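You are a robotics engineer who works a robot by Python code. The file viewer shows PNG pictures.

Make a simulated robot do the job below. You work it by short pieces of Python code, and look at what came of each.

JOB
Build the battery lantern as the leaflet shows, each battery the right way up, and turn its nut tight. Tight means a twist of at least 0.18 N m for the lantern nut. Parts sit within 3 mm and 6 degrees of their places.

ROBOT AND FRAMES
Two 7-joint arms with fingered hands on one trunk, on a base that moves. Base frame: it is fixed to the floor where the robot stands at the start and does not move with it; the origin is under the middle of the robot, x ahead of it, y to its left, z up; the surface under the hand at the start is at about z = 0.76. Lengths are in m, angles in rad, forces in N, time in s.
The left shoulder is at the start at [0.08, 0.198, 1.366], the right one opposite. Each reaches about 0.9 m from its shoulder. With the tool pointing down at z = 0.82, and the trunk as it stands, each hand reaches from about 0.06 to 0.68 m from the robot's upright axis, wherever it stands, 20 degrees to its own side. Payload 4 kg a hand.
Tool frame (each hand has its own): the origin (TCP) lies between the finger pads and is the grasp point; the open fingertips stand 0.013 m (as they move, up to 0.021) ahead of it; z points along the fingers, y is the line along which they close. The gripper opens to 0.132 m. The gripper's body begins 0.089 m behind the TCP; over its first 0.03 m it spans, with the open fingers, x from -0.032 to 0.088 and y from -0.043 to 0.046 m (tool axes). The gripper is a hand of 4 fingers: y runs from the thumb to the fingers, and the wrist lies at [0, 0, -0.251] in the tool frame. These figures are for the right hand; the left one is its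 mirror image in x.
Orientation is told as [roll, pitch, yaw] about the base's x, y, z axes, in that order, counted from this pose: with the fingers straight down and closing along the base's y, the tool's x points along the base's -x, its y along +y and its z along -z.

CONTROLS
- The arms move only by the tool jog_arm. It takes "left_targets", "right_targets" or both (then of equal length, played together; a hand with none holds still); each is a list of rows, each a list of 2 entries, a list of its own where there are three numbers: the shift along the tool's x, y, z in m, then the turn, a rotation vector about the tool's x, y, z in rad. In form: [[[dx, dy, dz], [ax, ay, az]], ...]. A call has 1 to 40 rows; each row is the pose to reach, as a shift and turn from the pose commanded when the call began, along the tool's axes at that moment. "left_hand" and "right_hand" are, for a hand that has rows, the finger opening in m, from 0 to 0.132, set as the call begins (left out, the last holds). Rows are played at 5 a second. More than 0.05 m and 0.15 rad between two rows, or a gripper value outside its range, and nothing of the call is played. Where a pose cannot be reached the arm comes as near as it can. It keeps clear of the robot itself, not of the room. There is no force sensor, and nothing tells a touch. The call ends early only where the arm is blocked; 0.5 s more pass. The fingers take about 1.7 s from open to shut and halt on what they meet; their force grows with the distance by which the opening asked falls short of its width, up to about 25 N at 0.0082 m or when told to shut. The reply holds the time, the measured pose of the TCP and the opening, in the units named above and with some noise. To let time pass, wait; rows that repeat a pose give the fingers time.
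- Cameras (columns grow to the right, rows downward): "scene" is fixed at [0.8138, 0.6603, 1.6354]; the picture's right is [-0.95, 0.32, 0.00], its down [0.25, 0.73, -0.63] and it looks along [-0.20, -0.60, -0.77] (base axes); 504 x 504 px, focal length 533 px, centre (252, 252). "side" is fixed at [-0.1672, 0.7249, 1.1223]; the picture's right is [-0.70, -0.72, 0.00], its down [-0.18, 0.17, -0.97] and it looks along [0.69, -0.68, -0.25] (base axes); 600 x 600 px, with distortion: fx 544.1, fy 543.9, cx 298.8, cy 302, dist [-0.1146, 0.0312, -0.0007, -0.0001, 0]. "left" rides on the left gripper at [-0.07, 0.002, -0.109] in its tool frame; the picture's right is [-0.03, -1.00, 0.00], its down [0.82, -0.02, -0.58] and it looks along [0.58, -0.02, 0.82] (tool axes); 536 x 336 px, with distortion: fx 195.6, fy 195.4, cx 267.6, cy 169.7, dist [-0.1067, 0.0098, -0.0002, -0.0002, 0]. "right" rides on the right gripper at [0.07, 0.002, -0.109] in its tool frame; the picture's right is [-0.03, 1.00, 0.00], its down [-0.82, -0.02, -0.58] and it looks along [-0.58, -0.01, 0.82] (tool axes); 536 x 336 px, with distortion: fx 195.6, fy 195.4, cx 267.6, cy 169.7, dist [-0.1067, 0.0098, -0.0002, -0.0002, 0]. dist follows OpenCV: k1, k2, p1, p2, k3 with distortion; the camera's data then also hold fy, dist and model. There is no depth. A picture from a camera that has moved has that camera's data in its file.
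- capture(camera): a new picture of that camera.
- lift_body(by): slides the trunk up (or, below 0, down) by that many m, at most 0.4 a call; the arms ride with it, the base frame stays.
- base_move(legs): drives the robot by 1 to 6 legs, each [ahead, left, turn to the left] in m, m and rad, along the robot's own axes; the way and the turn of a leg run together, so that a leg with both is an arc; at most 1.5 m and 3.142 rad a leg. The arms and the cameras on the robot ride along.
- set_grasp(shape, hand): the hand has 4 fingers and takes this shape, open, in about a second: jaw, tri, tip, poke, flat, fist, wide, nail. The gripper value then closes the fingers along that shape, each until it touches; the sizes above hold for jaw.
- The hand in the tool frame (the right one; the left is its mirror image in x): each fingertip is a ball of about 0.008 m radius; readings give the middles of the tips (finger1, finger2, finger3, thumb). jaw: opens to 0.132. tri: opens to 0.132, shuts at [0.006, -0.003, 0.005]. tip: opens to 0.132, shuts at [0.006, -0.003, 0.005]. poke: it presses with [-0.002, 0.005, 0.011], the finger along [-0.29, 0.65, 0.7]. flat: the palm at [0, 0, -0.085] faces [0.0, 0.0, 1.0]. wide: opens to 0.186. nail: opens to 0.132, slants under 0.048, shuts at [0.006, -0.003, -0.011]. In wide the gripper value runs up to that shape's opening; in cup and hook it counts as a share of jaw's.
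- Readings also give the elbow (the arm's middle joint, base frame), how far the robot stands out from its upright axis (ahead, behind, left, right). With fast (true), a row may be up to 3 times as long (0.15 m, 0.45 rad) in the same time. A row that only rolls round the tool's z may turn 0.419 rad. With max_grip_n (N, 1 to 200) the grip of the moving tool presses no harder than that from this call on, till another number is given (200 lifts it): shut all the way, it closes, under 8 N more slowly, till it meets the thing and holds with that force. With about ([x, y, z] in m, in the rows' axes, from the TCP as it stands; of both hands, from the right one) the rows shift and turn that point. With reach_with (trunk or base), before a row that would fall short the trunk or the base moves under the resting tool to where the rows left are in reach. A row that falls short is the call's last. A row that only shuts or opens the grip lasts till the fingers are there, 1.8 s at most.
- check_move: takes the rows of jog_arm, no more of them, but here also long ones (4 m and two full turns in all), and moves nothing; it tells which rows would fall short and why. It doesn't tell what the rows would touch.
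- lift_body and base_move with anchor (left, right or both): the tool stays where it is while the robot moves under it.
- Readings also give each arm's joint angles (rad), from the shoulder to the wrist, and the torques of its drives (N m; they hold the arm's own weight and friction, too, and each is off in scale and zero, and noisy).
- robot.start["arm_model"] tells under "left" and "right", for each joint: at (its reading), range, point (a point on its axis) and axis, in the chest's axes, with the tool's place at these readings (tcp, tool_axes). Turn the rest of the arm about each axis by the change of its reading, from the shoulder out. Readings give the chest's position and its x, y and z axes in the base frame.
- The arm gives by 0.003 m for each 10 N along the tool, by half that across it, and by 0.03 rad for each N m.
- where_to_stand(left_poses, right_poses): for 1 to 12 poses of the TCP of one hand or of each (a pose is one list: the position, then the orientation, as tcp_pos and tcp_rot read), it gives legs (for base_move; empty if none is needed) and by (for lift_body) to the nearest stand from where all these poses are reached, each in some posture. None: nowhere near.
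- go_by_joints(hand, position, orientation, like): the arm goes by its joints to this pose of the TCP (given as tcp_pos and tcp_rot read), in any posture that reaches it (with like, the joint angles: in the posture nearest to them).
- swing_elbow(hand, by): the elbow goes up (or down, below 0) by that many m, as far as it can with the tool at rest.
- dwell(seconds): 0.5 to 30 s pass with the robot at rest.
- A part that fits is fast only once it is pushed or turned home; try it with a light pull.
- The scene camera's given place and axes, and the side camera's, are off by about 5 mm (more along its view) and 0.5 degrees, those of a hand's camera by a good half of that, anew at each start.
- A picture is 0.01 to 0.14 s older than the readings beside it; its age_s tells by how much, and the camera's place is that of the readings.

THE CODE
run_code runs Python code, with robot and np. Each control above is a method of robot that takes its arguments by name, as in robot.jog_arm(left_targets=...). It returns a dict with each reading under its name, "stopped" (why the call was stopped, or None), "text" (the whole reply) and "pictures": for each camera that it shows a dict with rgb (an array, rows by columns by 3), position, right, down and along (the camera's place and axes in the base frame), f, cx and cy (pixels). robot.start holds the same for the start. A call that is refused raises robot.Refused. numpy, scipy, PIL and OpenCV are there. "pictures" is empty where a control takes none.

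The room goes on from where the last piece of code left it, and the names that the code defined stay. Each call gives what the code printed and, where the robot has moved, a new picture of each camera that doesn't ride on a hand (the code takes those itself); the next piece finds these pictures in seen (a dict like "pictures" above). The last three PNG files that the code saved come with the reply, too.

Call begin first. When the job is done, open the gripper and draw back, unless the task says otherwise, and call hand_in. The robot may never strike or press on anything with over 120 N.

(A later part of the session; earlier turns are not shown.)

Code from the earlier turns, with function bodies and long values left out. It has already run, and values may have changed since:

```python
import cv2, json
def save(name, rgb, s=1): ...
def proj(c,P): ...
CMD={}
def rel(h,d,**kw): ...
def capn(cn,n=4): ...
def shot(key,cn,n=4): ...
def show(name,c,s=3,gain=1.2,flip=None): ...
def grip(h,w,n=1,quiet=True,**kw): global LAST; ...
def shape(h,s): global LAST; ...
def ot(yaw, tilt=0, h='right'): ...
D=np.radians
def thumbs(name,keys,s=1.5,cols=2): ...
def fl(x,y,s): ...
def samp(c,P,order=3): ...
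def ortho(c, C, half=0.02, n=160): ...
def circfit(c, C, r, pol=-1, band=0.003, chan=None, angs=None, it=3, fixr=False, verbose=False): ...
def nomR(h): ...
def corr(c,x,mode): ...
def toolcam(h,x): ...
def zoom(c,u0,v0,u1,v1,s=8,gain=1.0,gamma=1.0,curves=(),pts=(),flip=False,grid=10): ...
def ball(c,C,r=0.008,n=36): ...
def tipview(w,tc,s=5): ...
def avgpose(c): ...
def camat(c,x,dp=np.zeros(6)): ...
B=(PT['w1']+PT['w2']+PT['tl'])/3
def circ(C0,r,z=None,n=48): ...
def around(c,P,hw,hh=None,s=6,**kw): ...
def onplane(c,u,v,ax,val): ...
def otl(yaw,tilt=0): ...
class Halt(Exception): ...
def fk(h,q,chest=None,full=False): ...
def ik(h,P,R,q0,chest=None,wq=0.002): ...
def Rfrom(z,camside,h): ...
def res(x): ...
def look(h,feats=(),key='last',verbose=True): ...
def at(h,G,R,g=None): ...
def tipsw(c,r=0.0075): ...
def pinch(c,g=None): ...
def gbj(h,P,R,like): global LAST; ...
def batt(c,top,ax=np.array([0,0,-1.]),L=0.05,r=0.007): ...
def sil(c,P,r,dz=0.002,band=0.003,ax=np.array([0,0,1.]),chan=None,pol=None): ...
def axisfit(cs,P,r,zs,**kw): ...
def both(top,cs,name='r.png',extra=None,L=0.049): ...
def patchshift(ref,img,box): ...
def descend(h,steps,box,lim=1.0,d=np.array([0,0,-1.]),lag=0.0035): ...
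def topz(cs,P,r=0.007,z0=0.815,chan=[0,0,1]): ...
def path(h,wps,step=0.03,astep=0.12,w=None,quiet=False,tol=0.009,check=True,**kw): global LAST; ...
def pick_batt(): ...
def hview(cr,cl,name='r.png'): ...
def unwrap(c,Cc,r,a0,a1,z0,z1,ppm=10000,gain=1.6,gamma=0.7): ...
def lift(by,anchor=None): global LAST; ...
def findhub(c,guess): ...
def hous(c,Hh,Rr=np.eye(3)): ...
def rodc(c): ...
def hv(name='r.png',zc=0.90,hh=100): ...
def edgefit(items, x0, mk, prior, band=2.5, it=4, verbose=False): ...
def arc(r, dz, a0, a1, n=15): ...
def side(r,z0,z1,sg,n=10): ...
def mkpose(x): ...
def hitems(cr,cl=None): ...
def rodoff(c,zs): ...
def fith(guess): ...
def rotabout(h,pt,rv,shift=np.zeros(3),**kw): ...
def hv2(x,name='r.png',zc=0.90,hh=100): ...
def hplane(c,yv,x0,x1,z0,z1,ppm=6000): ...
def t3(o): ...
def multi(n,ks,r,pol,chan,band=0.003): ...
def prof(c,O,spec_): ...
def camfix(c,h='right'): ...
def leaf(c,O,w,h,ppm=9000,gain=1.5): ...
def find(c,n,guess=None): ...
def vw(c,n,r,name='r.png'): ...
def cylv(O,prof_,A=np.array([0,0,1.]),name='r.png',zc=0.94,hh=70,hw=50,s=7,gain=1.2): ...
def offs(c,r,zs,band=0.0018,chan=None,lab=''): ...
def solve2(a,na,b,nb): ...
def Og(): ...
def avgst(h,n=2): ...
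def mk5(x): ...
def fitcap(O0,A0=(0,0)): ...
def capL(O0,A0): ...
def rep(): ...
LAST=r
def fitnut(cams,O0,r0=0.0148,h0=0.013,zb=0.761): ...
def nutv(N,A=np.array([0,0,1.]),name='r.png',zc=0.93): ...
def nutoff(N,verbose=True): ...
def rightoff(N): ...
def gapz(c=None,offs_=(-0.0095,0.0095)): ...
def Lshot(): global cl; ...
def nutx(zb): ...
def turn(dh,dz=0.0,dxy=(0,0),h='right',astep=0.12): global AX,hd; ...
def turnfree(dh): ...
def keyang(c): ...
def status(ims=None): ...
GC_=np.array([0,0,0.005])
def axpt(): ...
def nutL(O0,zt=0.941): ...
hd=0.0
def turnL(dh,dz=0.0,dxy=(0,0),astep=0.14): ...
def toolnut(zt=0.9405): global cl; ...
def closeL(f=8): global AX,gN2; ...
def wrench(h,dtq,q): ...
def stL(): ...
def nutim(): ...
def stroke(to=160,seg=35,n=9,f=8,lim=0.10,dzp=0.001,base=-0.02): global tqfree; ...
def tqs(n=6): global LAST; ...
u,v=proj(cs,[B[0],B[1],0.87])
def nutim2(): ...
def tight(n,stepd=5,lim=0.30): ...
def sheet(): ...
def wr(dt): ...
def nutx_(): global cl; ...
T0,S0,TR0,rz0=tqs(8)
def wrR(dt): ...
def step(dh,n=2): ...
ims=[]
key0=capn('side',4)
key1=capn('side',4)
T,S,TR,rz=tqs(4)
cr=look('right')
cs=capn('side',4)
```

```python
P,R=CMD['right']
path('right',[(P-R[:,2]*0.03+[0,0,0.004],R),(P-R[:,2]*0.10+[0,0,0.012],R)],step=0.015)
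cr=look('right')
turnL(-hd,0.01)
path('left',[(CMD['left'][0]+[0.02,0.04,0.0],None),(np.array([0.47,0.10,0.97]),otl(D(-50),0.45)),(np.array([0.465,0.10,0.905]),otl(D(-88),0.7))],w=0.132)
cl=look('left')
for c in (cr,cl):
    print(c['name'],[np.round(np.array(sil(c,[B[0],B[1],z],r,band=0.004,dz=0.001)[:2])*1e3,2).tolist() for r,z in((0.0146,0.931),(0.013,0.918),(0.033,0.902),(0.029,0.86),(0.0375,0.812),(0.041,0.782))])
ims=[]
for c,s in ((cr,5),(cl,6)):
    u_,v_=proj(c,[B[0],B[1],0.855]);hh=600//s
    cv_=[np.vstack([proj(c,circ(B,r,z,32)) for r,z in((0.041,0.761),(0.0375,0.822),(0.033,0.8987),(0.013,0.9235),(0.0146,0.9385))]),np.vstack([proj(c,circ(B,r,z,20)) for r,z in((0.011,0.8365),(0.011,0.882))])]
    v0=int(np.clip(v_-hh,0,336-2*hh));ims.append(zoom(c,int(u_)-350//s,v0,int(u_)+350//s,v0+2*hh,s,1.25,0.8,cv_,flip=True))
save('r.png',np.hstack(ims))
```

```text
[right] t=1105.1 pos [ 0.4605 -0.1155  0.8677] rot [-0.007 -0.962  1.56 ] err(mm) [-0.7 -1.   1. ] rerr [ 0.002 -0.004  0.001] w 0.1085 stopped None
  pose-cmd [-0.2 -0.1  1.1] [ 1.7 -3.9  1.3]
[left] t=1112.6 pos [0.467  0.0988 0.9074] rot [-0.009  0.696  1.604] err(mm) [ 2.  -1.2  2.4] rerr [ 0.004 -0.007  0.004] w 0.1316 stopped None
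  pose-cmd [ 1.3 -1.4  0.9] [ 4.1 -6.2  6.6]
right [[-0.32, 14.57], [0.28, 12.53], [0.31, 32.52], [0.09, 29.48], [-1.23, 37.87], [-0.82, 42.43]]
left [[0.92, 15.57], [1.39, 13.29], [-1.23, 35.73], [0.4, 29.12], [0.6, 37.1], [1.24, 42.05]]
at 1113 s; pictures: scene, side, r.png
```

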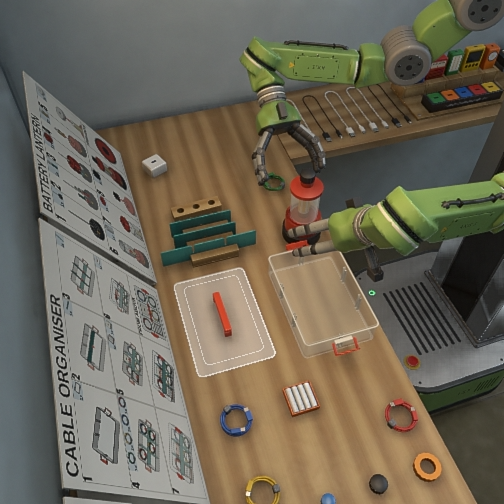

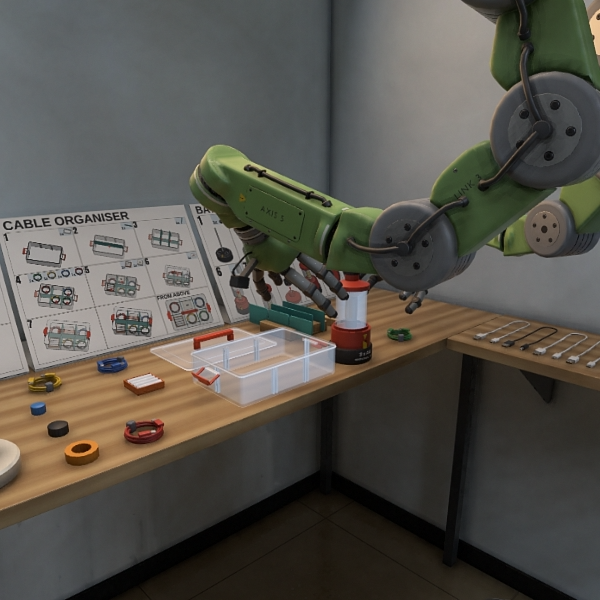

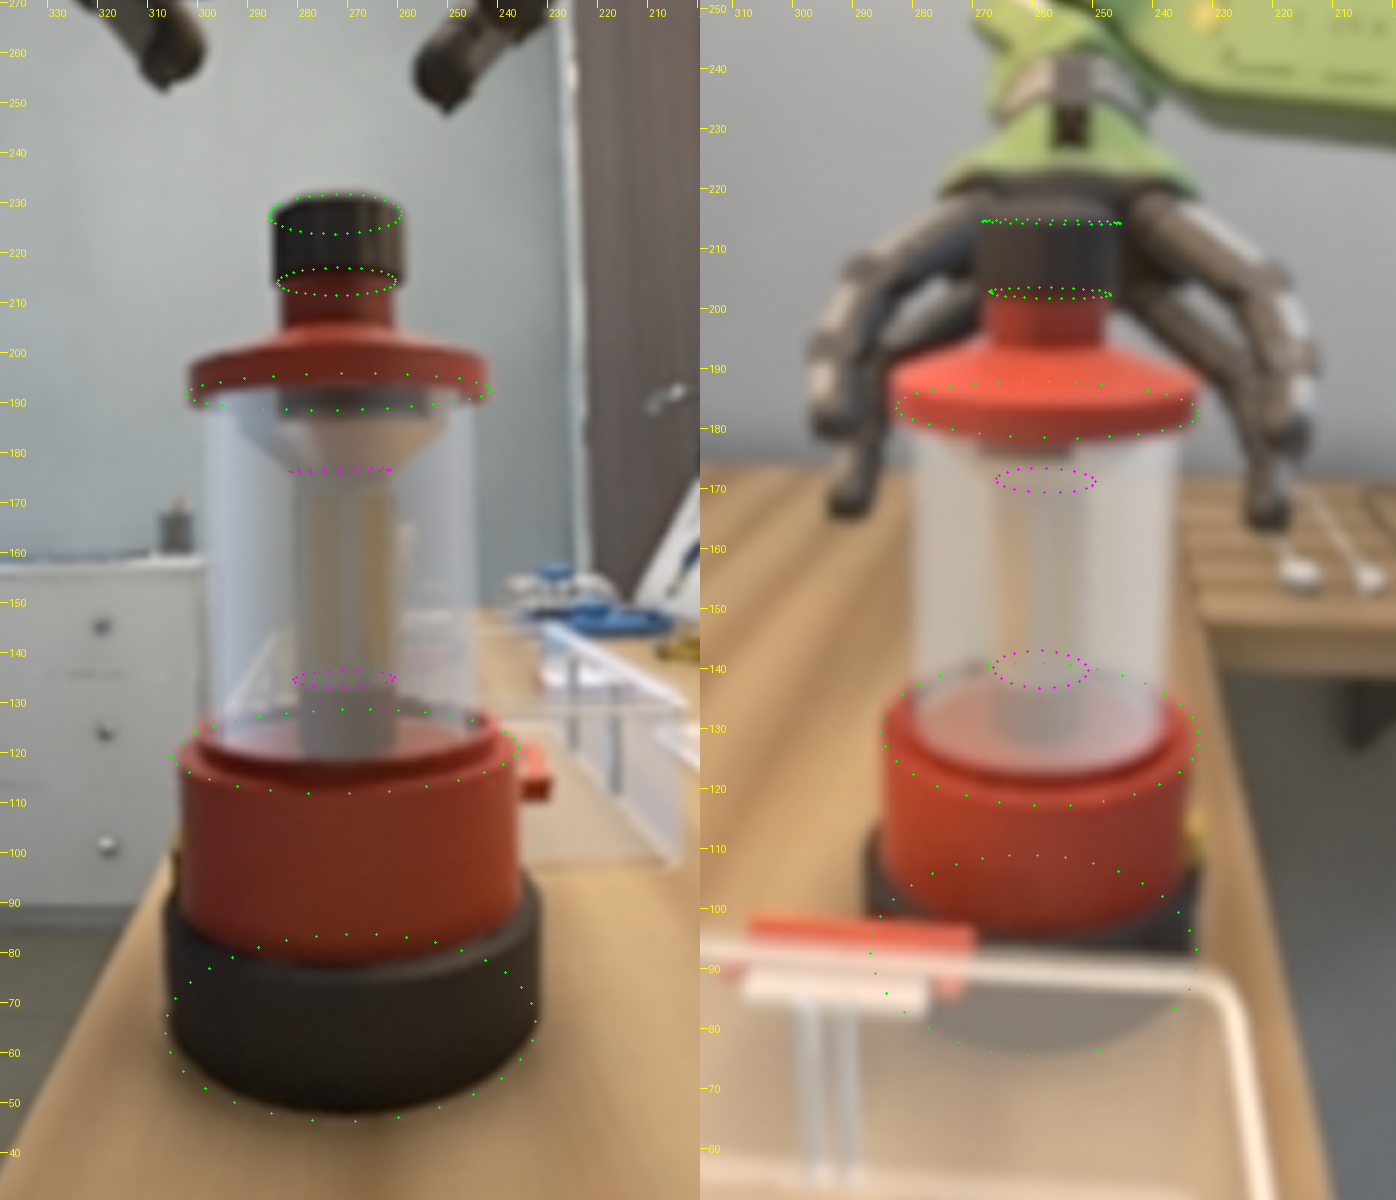

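```python
path('left',[(CMD['left'][0]+[0,0.04,0.06],None),(np.array([0.44,0.26,1.02]),otl(D(-30),0.3))])
path('right',[(CMD['right'][0]+[0,-0.04,0.06],None),(np.array([0.45,-0.28,1.02]),ot(D(30),0.3))],w=0.132)
robot.dwell(seconds=2.0)
a=np.asarray(robot.start['pictures']['scene']['rgb']).astype(float);b=capn('scene',4)['rgb']
d=np.clip(np.abs(a-b).sum(2,keepdims=True)*1.5,0,255).repeat(3,2)
save('r.png',np.hstack([a,b,d]).astype(np.uint8))
a=np.asarray(robot.start['pictures']['side']['rgb']).astype(float);b=capn('side',4)['rgb']
up=lambda x:cv2.resize(x[170:520,0:460].astype(np.uint8),None,fx=2,fy=2,interpolation=cv2.INTER_CUBIC)
save('r2.png',np.hstack([up(a),up(b)]))
```

```text
[left] t=1116.2 pos [0.4413 0.2592 1.0225] rot [-0.004  0.301  2.626] err(mm) [ 1.3 -0.8  2.5] rerr [ 0.003 -0.003  0.009] w 0.1316 stopped None
[right] t=1119.6 pos [ 0.4483 -0.281   1.0211] rot [-0.005 -0.302  0.525] err(mm) [-1.7 -1.   1.1] rerr [-0.003 -0.004 -0.   ] w 0.1312 stopped None
at 1122 s; pictures: scene, side, r.png, r2.png
```

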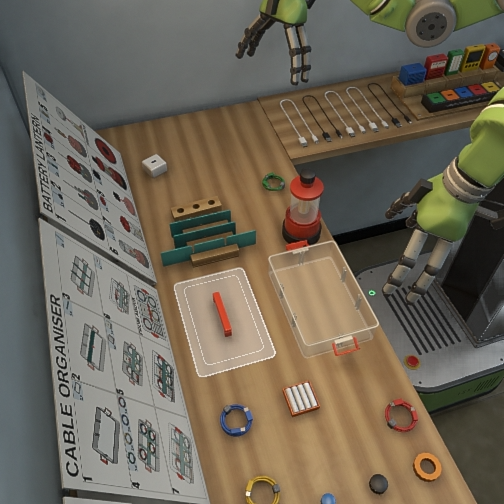

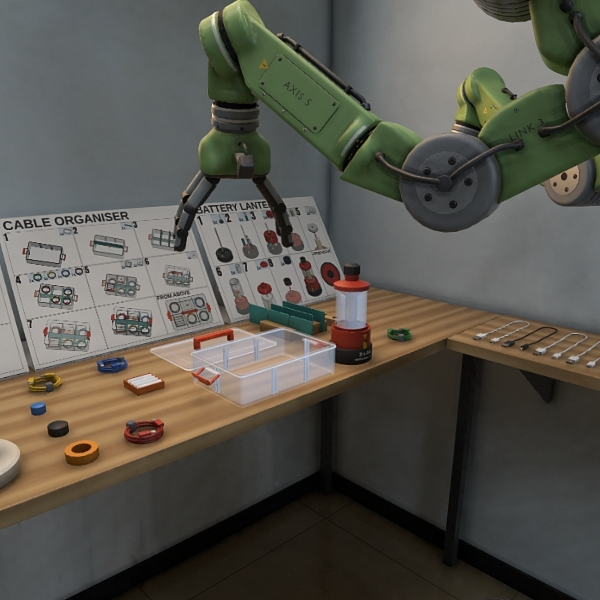

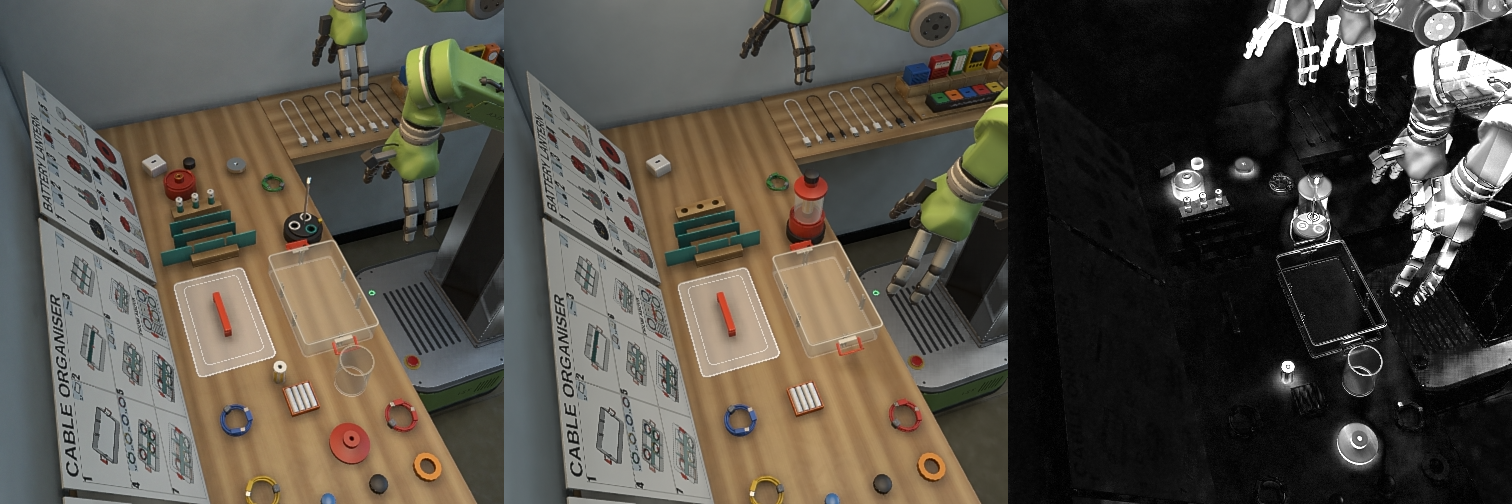

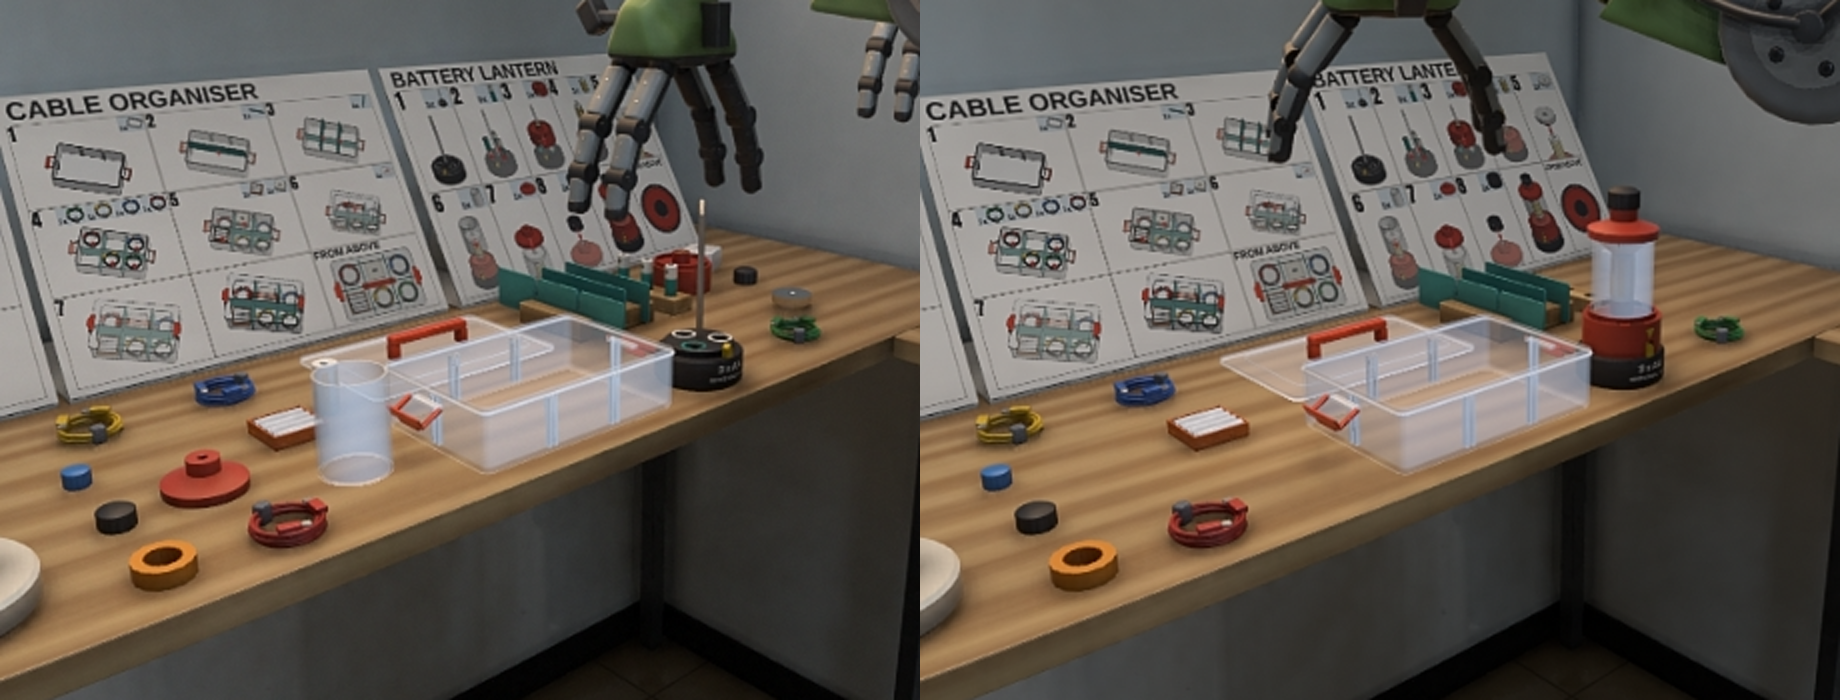

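```python
a=np.asarray(robot.start['pictures']['scene']['rgb']).astype(float);b=capn('scene',5)['rgb']
def crop(x,u0,v0,u1,v1,s): return cv2.resize(np.clip(x[v0:v1,u0:u1]*1.3,0,255).astype(np.uint8),None,fx=s,fy=s,interpolation=cv2.INTER_CUBIC)
a2=np.asarray(robot.start['pictures']['side']['rgb']).astype(float);b2=capn('side',5)['rgb']
save('r.png',np.vstack([np.hstack([crop(x,253,166,293,200,16) for x in(a,b)]),np.hstack([crop(x,380,320,420,348,16) for x in(a2,b2)])]))
for nm,box in (('green',(260,172,287,194)),('box near',(330,332,362,358)),('box far',(266,246,286,275)),('red cable',(383,398,420,434)),('tray',(281,381,322,418)),('holder',(170,212,240,262))):
    print(nm,patchshift(a,b,box))
```

```text
green (array([ 0.5, -1. ]), 0.9463521838188171)
box near (array([0., 1.]), 0.9110330939292908)
box far (array([0.  , 0.75]), 0.99210524559021)
red cable (array([0., 0.]), 0.9629161357879639)
tray (array([0., 0.]), 0.9876980185508728)
holder (array([0., 0.]), 0.9892035722732544)
at 1122 s; pictures: r.png
```

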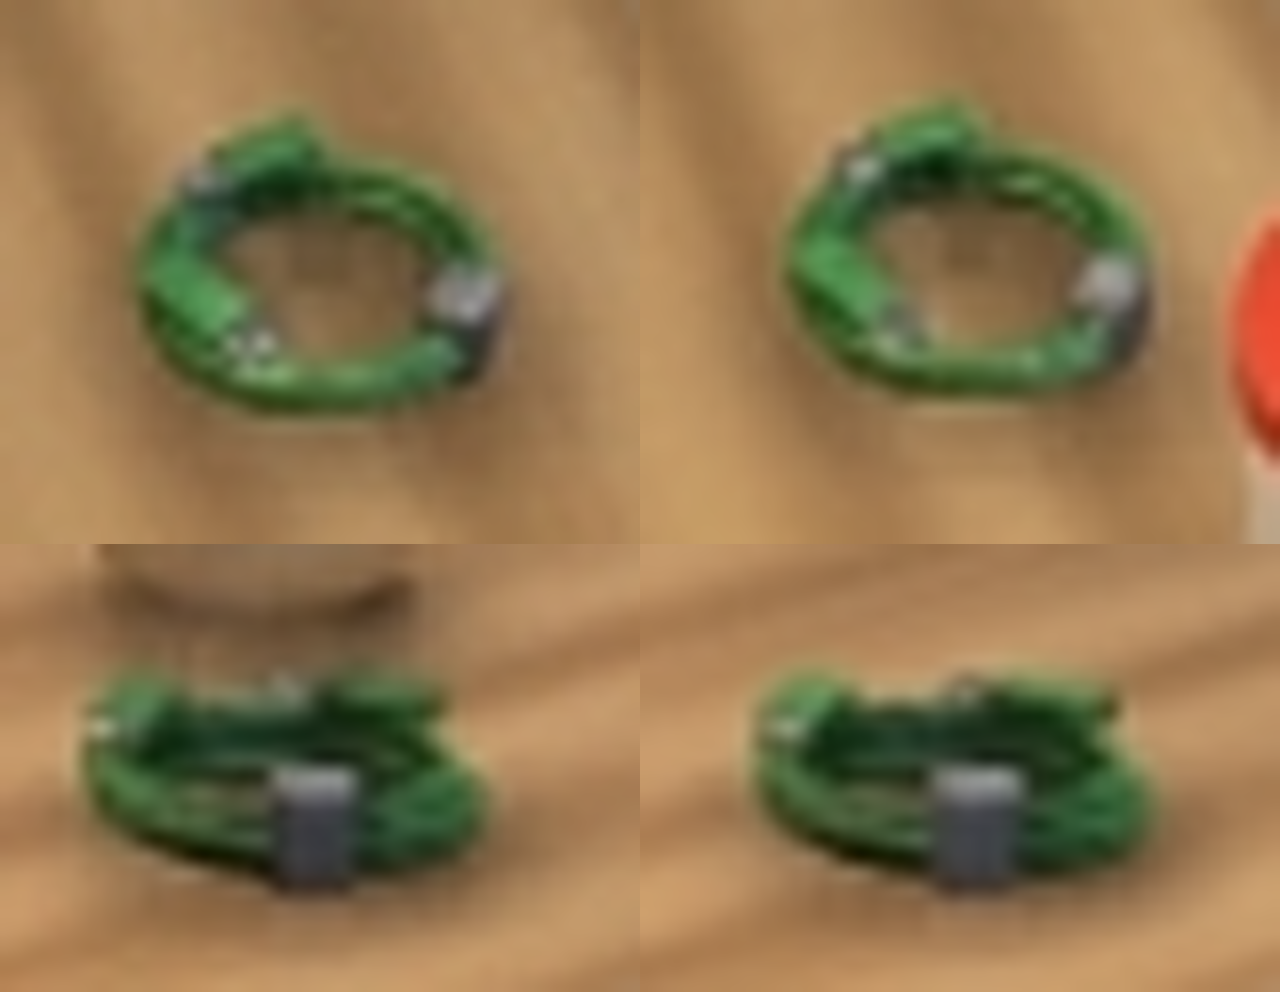

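Request:
hand_in()

```text
Handed in.
```

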